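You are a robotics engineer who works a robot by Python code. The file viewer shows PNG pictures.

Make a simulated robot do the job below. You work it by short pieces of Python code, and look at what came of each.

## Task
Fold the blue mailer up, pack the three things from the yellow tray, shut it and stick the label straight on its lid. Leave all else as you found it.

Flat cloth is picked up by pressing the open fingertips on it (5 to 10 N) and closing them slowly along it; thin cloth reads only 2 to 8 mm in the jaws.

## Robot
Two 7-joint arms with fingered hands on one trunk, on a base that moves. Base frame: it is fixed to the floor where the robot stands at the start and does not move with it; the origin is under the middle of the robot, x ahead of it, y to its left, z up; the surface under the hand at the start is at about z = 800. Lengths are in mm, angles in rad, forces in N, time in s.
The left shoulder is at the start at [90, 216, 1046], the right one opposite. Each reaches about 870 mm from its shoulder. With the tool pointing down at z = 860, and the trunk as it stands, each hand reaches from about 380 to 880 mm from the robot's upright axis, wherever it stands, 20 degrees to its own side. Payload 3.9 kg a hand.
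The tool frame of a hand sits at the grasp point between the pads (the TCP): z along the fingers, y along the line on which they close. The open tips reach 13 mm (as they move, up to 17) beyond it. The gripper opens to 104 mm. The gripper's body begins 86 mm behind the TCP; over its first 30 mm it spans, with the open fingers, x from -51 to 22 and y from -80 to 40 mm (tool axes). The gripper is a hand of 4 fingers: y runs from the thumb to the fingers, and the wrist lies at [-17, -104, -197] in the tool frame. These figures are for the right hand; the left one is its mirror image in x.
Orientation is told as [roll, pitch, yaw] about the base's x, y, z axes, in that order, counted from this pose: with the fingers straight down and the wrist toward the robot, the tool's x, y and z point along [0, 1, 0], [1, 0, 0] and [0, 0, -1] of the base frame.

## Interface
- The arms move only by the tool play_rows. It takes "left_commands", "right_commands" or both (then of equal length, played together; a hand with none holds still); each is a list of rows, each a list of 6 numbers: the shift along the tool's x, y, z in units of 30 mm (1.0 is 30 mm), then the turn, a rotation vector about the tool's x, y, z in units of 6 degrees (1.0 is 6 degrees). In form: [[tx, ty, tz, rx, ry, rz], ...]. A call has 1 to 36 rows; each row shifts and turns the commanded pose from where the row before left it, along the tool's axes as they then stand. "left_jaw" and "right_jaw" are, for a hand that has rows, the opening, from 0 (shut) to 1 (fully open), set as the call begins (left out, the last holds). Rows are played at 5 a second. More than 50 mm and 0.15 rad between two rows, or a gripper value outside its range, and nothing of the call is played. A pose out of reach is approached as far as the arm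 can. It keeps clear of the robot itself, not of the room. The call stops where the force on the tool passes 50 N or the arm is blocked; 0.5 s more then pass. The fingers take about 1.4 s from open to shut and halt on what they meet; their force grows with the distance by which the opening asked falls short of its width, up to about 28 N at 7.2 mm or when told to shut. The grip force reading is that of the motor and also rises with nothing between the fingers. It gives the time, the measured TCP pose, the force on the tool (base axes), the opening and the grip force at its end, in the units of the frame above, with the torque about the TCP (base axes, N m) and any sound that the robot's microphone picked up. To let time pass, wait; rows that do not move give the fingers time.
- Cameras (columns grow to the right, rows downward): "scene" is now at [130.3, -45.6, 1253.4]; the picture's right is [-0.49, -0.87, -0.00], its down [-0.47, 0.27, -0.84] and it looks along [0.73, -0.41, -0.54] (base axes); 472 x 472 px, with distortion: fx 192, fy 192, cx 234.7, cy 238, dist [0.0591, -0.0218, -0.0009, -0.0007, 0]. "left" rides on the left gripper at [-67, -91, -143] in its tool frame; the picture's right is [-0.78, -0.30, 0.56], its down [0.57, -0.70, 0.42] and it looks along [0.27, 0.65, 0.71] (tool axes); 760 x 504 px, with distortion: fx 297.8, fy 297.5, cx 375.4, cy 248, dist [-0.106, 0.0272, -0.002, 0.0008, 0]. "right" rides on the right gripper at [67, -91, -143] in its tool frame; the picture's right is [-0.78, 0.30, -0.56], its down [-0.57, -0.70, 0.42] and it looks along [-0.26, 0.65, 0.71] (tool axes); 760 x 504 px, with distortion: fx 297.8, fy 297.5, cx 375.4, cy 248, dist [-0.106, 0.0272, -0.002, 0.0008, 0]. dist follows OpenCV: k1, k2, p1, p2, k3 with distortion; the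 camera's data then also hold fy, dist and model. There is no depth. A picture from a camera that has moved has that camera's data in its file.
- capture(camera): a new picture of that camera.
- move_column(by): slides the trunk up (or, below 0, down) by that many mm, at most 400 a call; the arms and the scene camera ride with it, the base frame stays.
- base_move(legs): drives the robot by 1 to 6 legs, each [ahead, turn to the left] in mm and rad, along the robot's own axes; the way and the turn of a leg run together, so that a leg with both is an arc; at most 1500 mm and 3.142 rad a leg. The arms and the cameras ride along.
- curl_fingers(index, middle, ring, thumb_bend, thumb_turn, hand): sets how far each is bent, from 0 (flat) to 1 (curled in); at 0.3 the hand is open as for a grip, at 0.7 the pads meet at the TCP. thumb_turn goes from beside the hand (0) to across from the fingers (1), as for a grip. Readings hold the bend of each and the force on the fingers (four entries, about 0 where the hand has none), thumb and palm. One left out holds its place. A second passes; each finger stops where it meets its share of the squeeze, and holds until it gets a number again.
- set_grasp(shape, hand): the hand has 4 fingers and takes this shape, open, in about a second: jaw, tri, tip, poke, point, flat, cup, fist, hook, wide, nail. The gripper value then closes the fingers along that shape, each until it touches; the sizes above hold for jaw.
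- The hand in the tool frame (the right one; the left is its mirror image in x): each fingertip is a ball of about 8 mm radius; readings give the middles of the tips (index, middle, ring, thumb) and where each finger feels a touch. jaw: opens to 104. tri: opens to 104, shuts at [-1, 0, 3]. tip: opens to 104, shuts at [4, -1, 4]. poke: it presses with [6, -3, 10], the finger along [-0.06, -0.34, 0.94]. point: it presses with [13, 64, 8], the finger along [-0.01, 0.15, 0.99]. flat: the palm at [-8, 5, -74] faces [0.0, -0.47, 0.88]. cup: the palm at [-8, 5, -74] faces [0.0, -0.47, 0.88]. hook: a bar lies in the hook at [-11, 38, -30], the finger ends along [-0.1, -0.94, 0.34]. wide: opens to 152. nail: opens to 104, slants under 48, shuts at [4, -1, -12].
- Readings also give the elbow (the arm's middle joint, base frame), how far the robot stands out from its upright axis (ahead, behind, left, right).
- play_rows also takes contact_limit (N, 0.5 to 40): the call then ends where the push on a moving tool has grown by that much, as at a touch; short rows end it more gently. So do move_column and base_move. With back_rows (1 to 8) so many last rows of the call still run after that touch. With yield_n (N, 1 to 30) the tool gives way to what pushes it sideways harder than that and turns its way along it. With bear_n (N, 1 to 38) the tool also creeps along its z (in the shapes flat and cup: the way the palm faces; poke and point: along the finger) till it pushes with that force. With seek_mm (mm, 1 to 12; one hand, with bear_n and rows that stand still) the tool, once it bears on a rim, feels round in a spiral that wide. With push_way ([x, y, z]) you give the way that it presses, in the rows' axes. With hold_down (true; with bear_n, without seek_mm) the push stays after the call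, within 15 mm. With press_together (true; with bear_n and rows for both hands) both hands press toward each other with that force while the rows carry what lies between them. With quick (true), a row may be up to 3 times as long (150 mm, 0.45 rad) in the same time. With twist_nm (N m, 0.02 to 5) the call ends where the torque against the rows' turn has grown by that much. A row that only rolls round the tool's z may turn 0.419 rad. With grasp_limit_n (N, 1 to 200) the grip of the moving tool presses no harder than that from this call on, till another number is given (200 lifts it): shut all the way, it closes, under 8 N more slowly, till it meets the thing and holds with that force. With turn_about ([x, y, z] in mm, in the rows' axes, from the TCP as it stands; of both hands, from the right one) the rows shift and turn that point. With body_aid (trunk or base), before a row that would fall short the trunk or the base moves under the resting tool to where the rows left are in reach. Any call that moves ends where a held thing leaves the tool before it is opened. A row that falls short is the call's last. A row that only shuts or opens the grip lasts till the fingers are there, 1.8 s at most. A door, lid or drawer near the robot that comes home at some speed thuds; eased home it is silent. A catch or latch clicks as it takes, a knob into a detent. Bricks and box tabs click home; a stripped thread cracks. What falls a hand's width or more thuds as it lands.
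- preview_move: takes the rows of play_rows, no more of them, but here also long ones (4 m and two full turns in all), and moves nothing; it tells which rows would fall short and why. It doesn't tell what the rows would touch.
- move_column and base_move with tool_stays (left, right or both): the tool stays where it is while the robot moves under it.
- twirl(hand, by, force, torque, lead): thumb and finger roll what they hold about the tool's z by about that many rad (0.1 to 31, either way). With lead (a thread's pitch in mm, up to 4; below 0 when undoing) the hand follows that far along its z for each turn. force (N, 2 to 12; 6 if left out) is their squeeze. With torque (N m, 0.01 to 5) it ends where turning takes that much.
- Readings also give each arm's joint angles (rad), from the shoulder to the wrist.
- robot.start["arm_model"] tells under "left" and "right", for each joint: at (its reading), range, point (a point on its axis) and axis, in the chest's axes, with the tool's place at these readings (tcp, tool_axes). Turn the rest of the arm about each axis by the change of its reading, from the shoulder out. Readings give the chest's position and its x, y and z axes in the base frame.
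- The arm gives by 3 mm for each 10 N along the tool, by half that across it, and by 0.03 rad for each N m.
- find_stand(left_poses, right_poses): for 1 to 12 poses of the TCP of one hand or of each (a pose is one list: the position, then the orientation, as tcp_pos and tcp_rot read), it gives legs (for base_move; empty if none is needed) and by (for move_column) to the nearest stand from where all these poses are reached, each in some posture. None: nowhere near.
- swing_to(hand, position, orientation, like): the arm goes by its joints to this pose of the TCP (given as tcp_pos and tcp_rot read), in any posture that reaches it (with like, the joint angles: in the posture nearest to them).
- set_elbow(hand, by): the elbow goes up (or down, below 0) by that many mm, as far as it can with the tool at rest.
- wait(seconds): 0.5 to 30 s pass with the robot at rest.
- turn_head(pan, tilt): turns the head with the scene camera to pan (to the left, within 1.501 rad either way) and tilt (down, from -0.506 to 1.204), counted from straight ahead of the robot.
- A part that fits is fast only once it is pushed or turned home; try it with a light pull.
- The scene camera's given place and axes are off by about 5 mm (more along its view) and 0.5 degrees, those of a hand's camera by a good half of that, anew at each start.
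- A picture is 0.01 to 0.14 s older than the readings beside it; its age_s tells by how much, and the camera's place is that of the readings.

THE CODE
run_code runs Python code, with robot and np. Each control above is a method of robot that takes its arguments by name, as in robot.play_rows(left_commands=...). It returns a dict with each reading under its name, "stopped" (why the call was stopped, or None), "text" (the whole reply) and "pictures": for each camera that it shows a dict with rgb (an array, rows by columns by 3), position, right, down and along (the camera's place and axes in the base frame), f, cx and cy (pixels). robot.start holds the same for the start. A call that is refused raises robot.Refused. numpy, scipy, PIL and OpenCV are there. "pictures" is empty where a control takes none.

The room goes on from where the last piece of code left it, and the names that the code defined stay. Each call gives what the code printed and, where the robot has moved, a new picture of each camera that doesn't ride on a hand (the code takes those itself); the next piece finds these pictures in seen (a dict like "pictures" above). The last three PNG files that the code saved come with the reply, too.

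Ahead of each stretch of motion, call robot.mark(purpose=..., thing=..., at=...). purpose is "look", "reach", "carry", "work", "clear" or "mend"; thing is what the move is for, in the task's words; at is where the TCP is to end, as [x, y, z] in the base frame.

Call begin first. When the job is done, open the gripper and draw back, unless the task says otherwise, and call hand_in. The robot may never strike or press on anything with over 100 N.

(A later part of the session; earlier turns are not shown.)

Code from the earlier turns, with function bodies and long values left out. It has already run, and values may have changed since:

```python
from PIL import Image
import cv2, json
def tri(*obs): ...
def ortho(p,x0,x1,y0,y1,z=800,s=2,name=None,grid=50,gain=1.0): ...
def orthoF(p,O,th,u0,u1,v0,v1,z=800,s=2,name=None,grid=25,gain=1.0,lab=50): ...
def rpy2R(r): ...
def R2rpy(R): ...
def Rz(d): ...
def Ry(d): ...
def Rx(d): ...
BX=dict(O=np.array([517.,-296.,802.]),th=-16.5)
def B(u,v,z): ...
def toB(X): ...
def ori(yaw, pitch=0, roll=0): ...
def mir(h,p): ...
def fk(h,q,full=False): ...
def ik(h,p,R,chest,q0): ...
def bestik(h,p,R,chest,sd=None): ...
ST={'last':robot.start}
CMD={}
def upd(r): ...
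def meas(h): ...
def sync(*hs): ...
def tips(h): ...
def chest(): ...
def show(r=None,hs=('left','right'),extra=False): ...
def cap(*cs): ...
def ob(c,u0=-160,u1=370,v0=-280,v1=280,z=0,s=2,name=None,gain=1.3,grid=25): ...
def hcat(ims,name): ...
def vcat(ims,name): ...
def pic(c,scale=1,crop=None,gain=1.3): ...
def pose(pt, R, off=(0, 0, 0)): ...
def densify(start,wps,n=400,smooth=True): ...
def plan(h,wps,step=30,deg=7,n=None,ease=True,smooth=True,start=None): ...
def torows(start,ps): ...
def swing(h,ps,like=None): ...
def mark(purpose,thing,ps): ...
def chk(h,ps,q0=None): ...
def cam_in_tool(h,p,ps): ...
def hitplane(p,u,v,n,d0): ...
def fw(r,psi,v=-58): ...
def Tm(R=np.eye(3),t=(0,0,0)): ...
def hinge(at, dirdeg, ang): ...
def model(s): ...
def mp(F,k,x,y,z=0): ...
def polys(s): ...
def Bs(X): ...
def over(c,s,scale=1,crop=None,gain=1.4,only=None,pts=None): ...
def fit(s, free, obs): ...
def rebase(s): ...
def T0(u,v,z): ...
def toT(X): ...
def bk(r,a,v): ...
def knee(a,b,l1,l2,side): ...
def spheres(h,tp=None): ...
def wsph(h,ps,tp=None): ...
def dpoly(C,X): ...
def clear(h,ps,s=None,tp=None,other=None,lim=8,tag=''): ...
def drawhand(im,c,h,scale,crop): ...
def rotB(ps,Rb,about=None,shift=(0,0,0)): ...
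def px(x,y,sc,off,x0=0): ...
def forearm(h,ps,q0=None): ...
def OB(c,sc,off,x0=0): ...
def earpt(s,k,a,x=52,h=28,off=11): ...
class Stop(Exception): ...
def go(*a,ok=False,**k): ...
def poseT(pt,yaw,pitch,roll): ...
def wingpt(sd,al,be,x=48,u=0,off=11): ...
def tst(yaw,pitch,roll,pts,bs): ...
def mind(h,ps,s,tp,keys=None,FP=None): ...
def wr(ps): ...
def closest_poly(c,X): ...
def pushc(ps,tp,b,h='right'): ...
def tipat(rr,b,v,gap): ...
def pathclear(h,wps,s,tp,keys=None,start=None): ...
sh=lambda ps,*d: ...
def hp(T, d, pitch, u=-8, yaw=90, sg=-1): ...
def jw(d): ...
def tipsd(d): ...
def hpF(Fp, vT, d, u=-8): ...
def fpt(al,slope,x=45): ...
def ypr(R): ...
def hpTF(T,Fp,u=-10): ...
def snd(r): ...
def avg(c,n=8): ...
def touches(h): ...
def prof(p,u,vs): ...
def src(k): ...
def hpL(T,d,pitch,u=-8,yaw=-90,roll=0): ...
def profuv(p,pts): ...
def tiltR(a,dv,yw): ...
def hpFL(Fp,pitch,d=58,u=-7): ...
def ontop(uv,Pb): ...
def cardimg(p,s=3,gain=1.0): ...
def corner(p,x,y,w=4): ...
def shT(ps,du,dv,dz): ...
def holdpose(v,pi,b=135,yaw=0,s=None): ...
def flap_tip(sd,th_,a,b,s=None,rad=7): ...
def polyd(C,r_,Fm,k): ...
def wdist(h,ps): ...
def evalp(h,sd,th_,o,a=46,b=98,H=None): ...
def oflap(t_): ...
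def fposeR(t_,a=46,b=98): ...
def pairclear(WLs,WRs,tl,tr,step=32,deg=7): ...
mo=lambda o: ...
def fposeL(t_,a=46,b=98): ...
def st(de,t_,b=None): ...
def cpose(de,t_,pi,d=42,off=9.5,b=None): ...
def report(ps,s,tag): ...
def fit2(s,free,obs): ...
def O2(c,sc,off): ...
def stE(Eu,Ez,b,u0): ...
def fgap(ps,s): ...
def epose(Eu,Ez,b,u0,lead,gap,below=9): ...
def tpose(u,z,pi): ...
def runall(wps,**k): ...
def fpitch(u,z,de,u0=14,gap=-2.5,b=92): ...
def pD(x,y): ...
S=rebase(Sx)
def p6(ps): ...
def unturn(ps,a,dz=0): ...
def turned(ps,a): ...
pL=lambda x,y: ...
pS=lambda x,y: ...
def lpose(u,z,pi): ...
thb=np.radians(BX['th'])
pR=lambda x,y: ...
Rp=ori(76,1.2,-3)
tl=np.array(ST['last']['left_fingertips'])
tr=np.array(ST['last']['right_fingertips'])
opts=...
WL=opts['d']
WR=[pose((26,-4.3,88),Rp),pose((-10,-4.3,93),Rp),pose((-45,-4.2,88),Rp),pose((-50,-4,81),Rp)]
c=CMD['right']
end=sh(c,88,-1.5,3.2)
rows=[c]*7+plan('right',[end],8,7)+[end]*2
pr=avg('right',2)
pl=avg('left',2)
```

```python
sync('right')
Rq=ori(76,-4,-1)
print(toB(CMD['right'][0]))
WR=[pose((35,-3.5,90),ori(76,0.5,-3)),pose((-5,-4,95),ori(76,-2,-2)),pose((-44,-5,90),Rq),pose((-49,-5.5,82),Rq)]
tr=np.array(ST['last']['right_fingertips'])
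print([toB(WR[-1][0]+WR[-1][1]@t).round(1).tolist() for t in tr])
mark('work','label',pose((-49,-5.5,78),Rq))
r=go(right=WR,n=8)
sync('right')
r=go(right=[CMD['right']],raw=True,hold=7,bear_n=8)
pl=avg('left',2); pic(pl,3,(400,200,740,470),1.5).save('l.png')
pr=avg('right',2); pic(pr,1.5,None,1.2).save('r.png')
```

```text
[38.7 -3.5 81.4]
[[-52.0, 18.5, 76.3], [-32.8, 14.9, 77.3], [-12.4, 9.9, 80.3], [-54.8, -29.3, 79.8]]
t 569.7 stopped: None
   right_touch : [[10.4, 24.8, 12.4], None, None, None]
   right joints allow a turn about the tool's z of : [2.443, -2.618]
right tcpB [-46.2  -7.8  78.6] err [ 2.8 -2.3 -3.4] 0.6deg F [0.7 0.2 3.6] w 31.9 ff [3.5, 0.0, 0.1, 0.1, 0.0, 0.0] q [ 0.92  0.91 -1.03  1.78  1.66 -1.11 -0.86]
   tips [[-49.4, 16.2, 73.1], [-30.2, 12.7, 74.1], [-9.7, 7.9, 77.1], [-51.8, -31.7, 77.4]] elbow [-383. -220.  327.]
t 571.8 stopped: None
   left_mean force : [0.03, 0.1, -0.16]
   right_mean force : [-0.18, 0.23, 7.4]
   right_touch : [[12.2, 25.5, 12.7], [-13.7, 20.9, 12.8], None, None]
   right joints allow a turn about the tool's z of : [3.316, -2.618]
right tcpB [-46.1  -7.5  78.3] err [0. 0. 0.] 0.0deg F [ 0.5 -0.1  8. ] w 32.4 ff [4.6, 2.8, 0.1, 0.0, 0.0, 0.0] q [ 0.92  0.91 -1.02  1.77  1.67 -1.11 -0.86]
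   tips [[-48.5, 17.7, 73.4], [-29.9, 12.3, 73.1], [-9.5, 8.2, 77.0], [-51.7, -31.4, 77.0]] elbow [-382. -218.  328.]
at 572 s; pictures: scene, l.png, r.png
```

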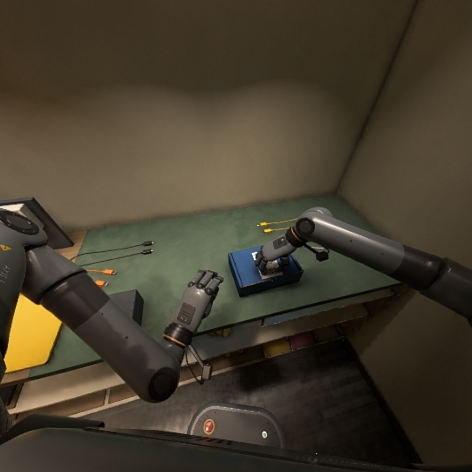

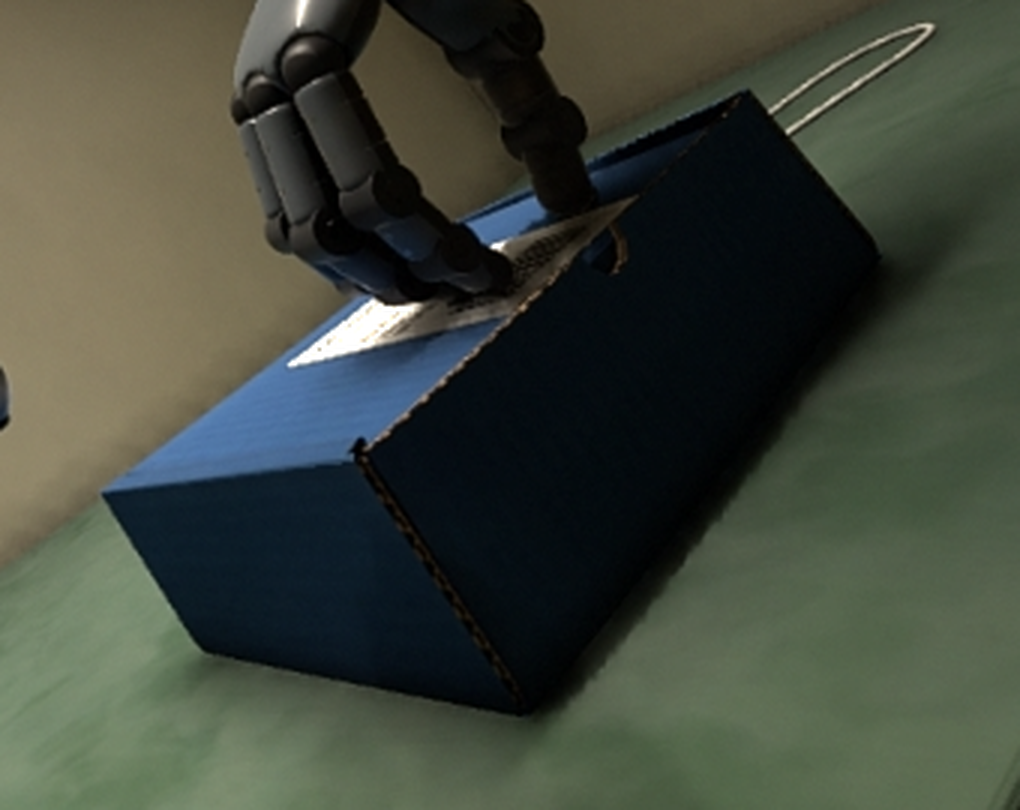

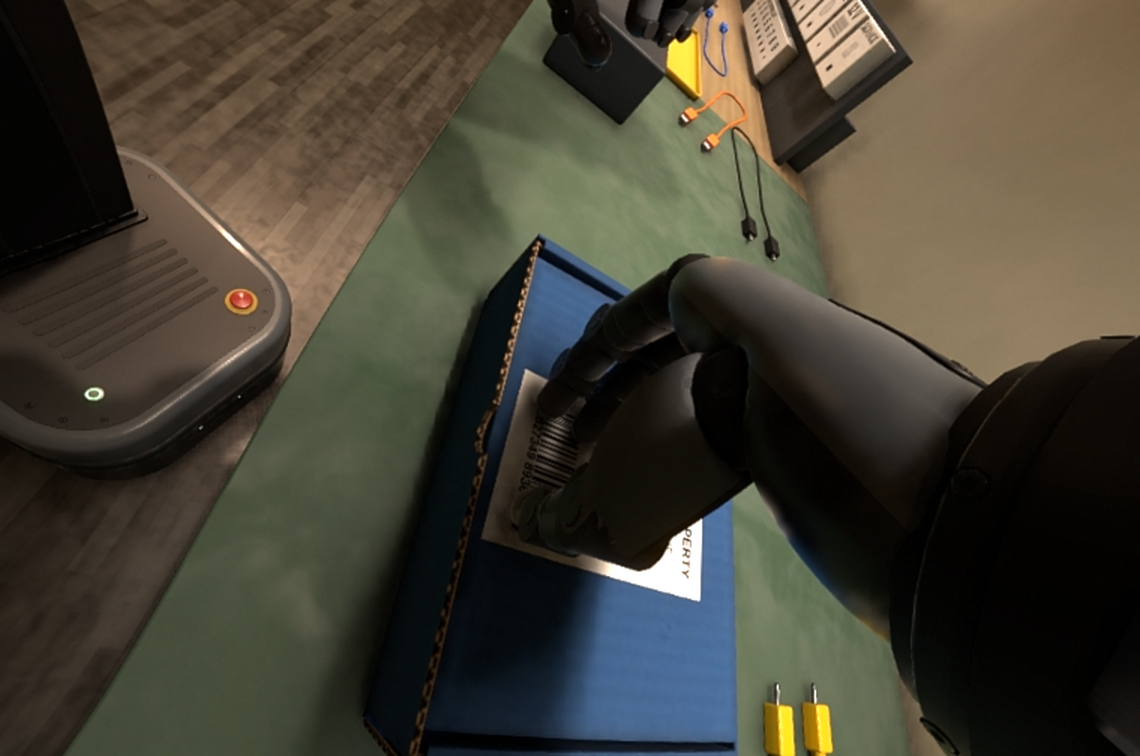

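```python
sync('right')
WR=[pose((-46,-9,115),ori(75,-2,-1)),pose((-45,-70,165),ori(68,5,0)),pose((-40,-170,195),ori(58,12,0))]
WL=[pose((-80,225,155),ori(-46,62,0))]
go(left=WL,right=WR,preview=True)
to=np.array([[12,59,3],[-11,60,4],[-35,60,0],[0,-60,1]],float); tlo=to*[-1,1,1]
pairclear(WL,WR,tlo,to)
clear('left',WL[-1],S,tlo,lim=60); clear('right',WR[-1],S,to,lim=80)
C,rr,n=wsph('right',WR[-1],to); print((C[:,1]-rr).min())
```

```text
10 rows: left hand would fall short: row 8 (row 8: joint 3, 4, 6 at its end (1 is at the shoulder); short by 6.0 mm and 0.017 rad; another posture of the arm reaches the last pose; with body_aid the robot looks for a place from which the rows are in reach)
left fingertips at the last pose, as now bent (base frame): [[502.0, -191.0, 971.0], [518.0, -181.0, 971.0], [533.0, -167.0, 974.0], [500.0, -173.0, 942.0]]
right fingertips at the last pose, as now bent (base frame): [[475.0, -548.0, 996.0], [489.0, -563.0, 996.0], [504.0, -577.0, 1000.0], [449.0, -589.0, 988.0]]
hand-hand [104, 98, 110, 140, 174, 210, 245, 273, 285]
 left [-80. 225. 155.] []
 right [ -40. -170.  195.] []
-346.0131787630744
at 572 s; pictures: scene
```

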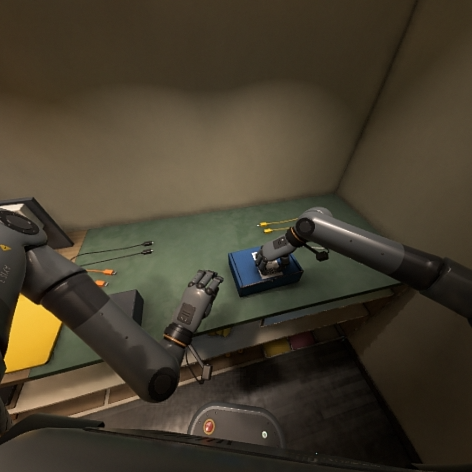

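```python
clear('left',CMD['left'],S,tlo,lim=120)
mark('clear','label',WR[-1])
r=go(left=[CMD['left']],right=WR,left_jaw=1.0,right_jaw=1.0)
ps=avg('scene',4); pl=avg('left',3); pr=avg('right',3)
pic(pr,1.5,None,1.2).save('r.png')
orthoF(pr,BX['O'],thb,-100,100,-140,140,z=803+67.5,s=4,gain=1.1).save('o.png')
pic(pl,3,(400,200,740,470),1.6).save('l.png')
```

```text
left [-85. 190. 145.] ['table:thumb 86', 'f:thumb 95', 'lid:thumb 104', 't:thumb 109', 'feL:thumb 94', 'dL:thumb 105', 'oL:thumb 91', 'sL:thumb 93', 'iL:thumb 100']
t 574.3 stopped: None
   left joints allow a turn about the tool's z of : [0.349, -2.269]
   right joints allow a turn about the tool's z of : [3.491, -2.269]
left tcpB [-87.1 191.1 144.9] err [-2.1  1.1 -0.1] 0.4deg F [-0.  -0.4  0.3] w 101.3 ff [0.0, 0.0, 0.0, 0.0, 0.1, 0.0] q [ 1.27  0.99 -2.23  2.51  2.11  1.82 -1.07]
   tips [[-72.5, 163.0, 191.7], [-56.8, 180.0, 195.4], [-42.9, 199.5, 196.5], [-108.7, 208.2, 91.3]] elbow [-60. 523. 389.]
right tcpB [ -41.4 -168.7  192.2] err [-1.4  1.3 -2.8] 0.6deg F [ 0.7 -0.2  1. ] w 96.0 ff [0.0, 0.0, 0.1, 0.0, 0.0, 0.0] q [ 0.83  1.17 -0.67  1.57  2.08 -1.21 -1.02]
   tips [[-21.8, -114.8, 201.0], [-0.2, -123.1, 199.7], [19.4, -137.0, 202.4], [-72.2, -217.9, 179.6]] elbow [-453. -250.  365.]
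at 575 s; pictures: scene, r.png, o.png, l.png
```

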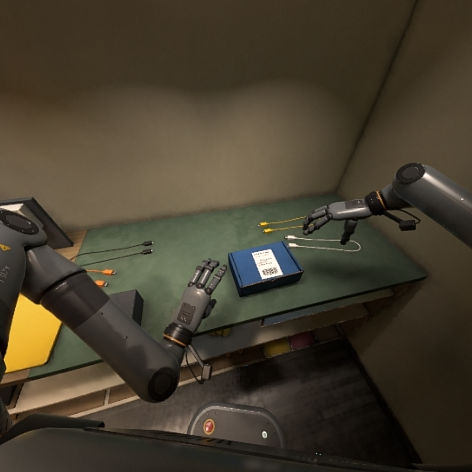

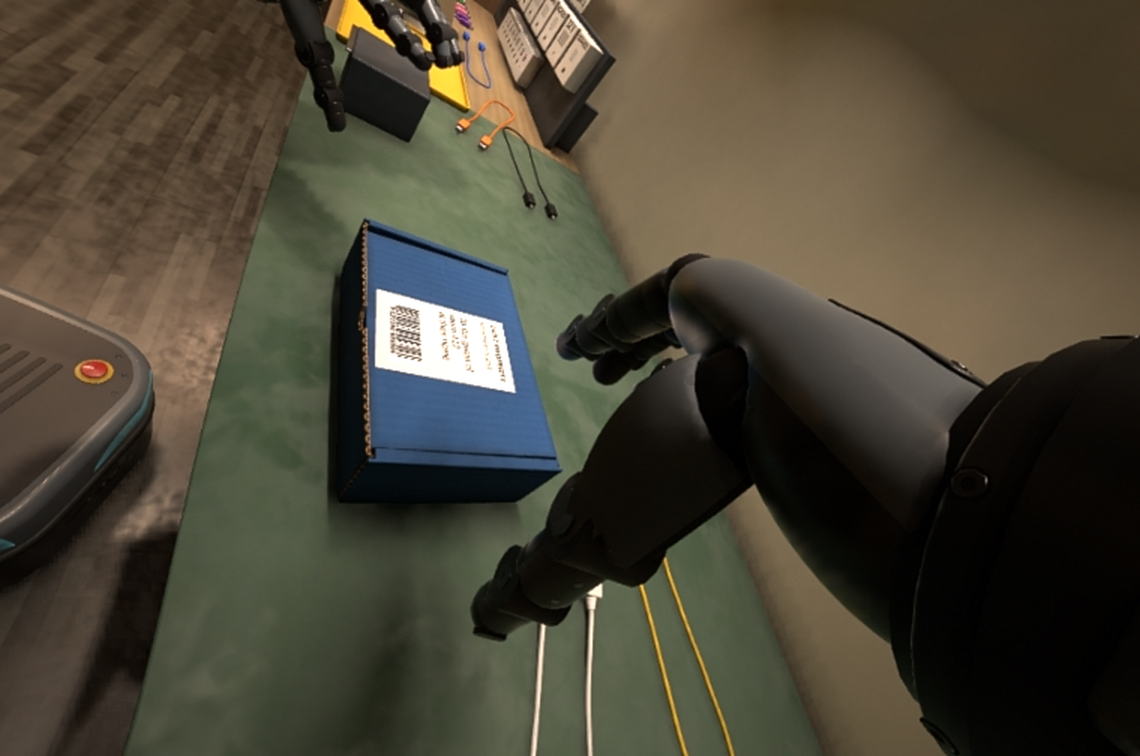

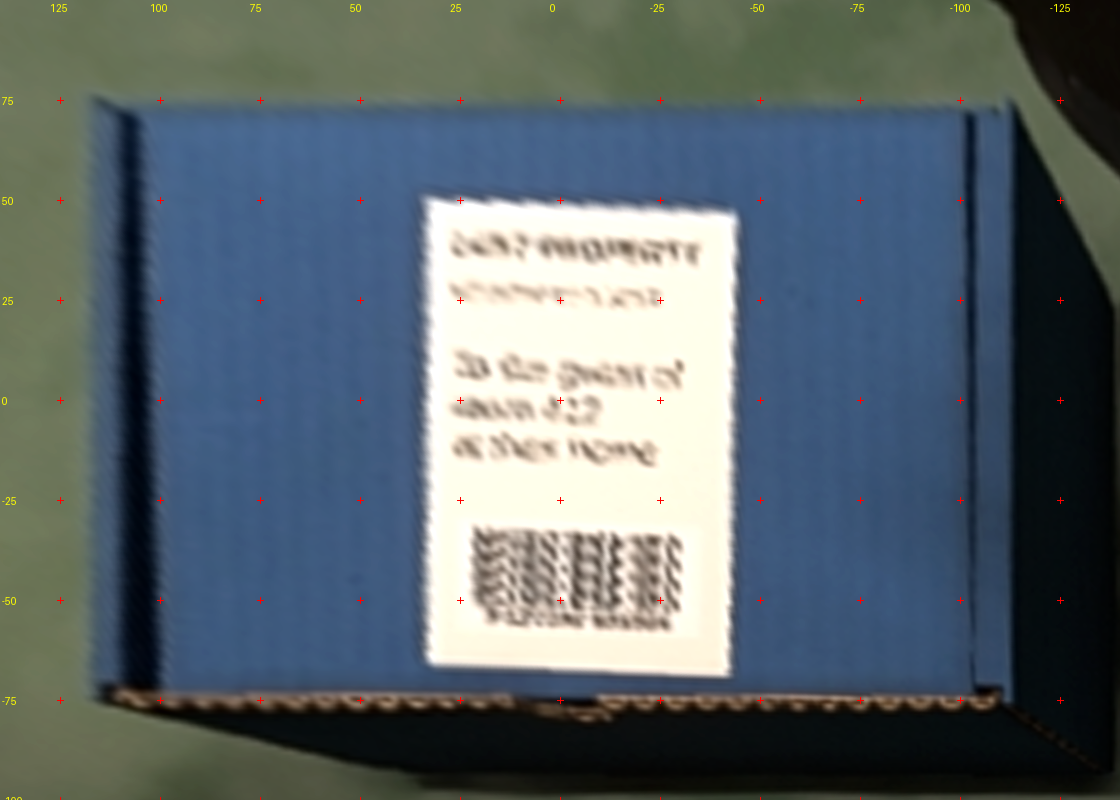

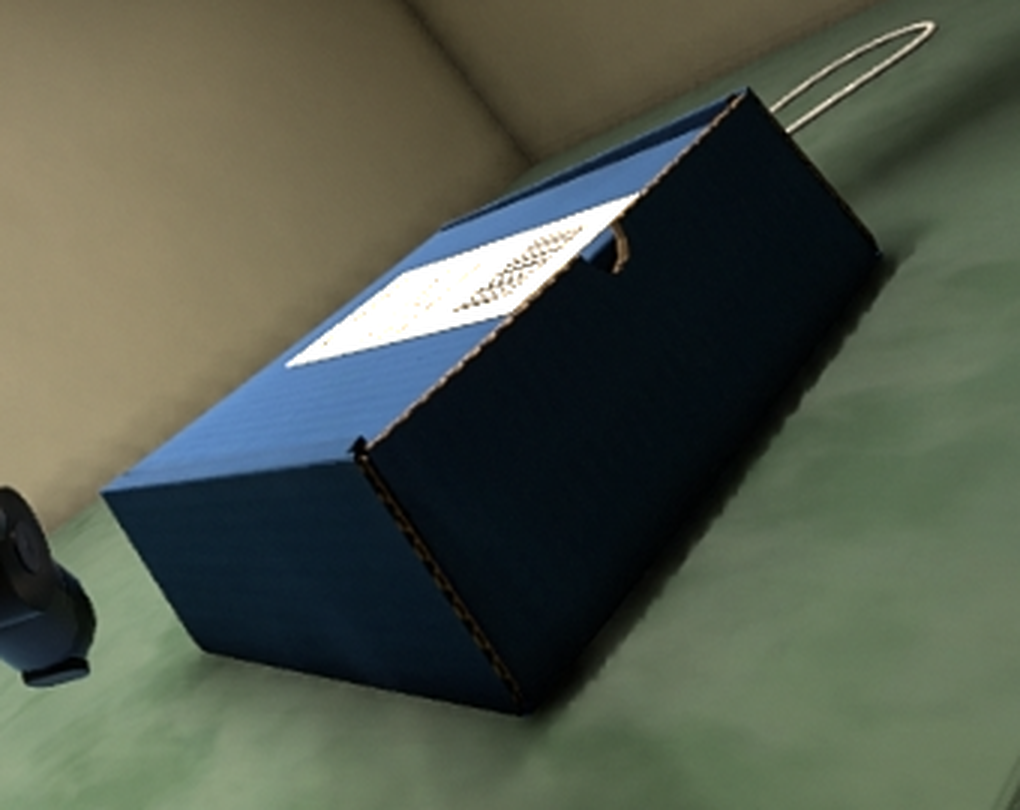

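```python
im=np.asarray(orthoF(pr,BX['O'],thb,-100,100,-140,140,z=803+67.5,s=4,gain=1.0,grid=0)).astype(float)
m=((im[...,0]>170)&(im[...,1]>170)).astype(np.uint8)
m=cv2.morphologyEx(m,cv2.MORPH_OPEN,np.ones((7,7),np.uint8))
cs,_=cv2.findContours(m,cv2.RETR_EXTERNAL,cv2.CHAIN_APPROX_NONE); c=max(cs,key=cv2.contourArea)
(cx,cy),(w,h),a=cv2.minAreaRect(c); print('label centre u,v',100-cy/4,140-cx/4,'size',w/4,h/4,'angle',a)
s0=robot.start['pictures']['scene']
a_=pic(s0,2,None,1.3); b_=pic(ps,2,None,1.3)
o=Image.new('RGB',(a_.width*2,a_.height)); o.paste(a_,(0,0)); o.paste(b_,(a_.width,0)); o.save('cmp.png')
A=orthoF(s0,[0,0,0],0,330,1000,-950,450,z=800,s=1,gain=1.3,grid=100); Bq=orthoF(ps,[0,0,0],0,330,1000,-950,450,z=800,s=1,gain=1.3,grid=100)
o=Image.new('RGB',(A.width,A.height*2)); o.paste(A,(0,0)); o.paste(Bq,(0,A.height)); o.save('cmp2.png')
```

```text
label centre u,v -9.3084716796875 -4.5074005126953125 size 77.08915710449219 117.5491714477539 angle 0.8628230690956116
at 575 s; pictures: cmp.png, cmp2.png
```

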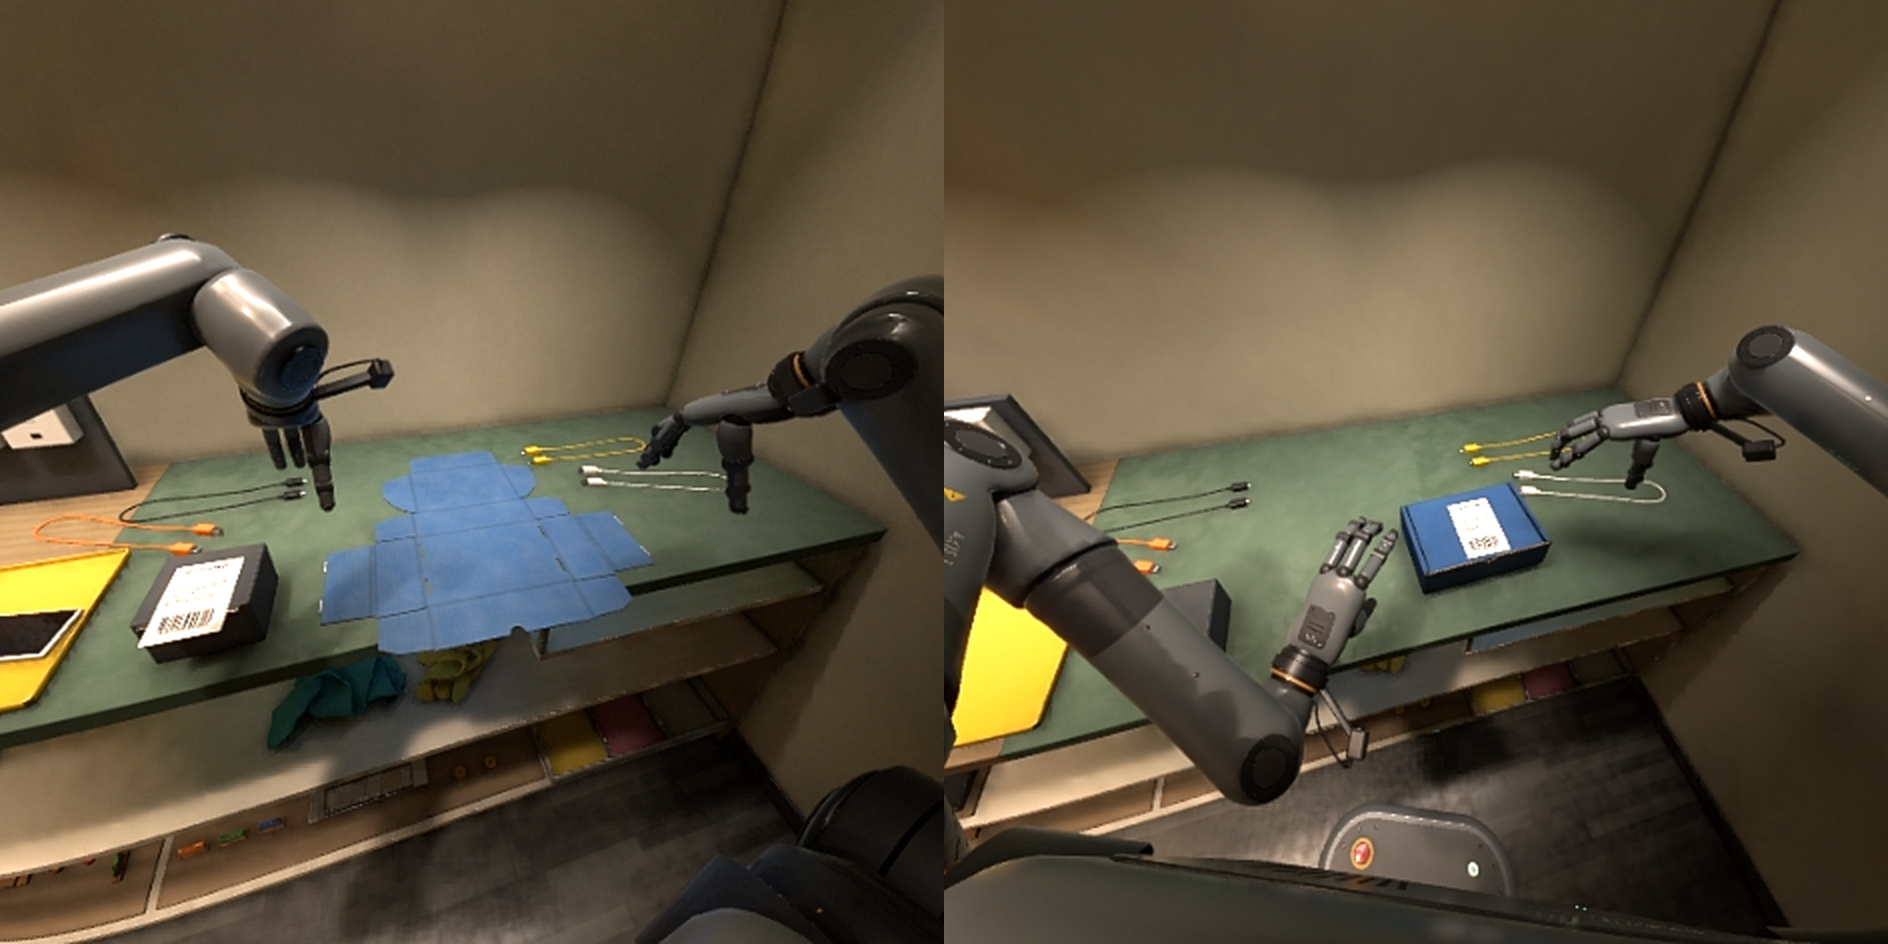

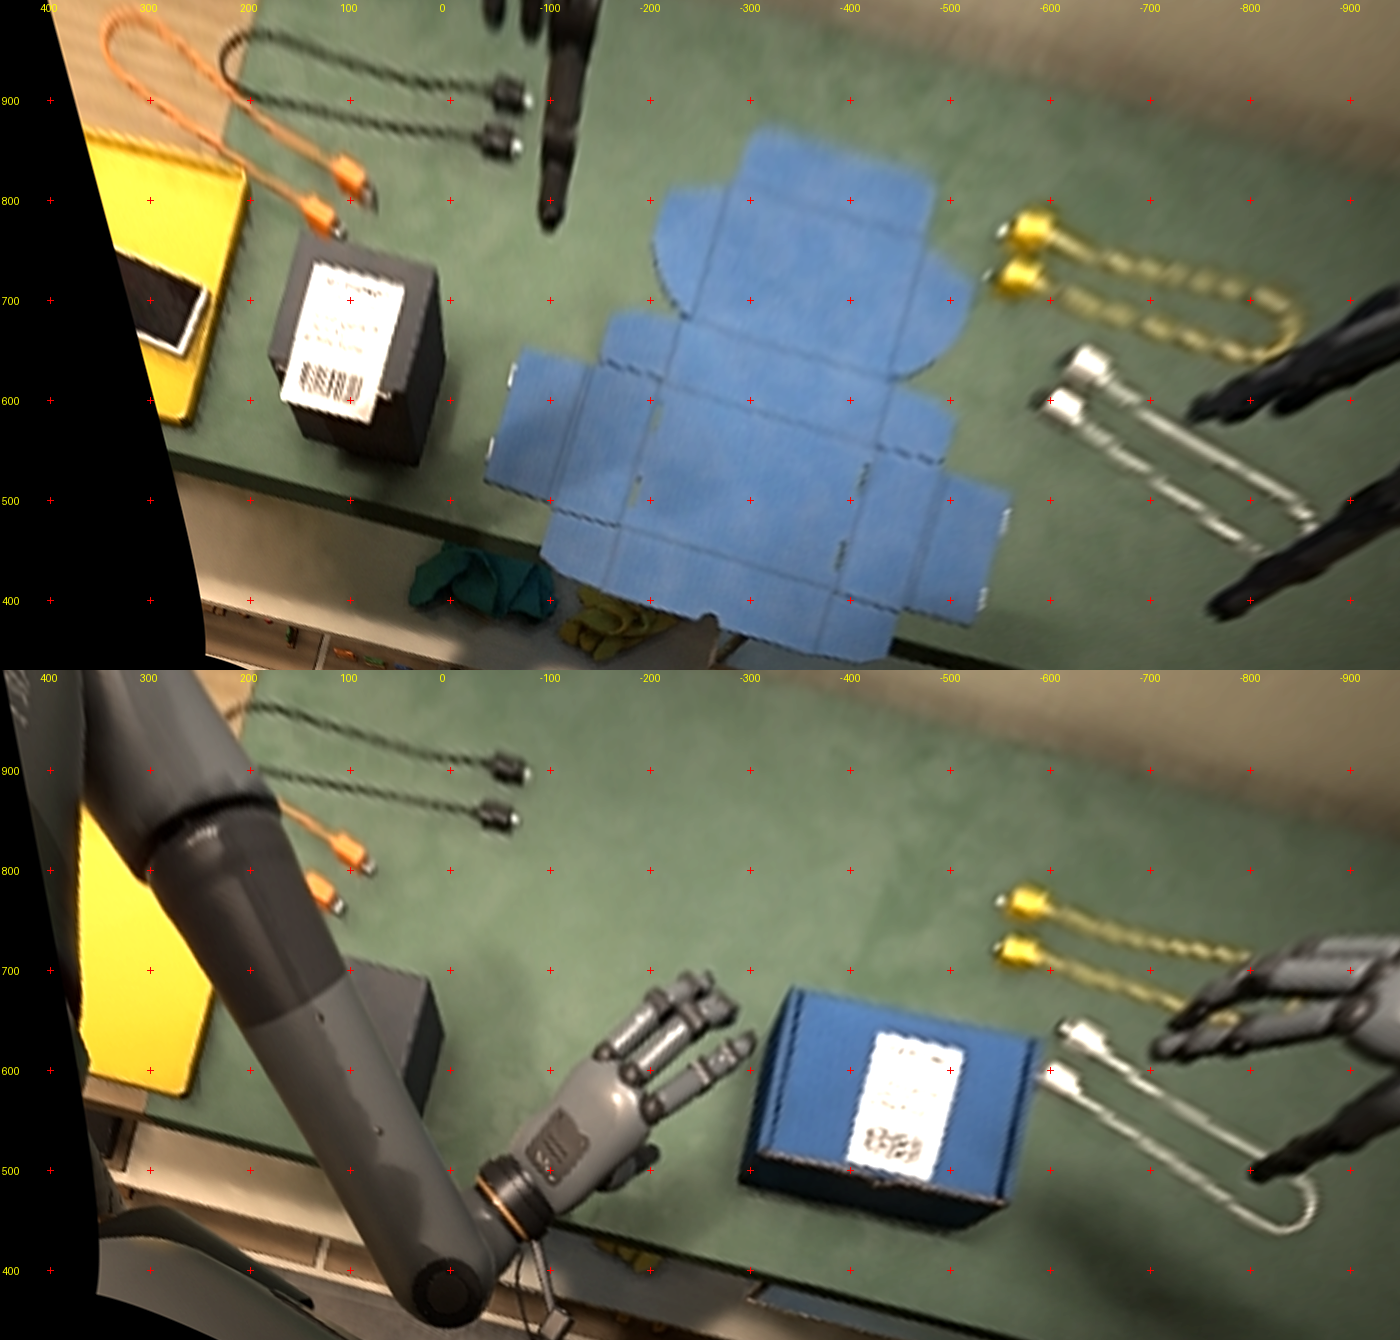

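Request:
hand_in()

```text
Handed in.
```

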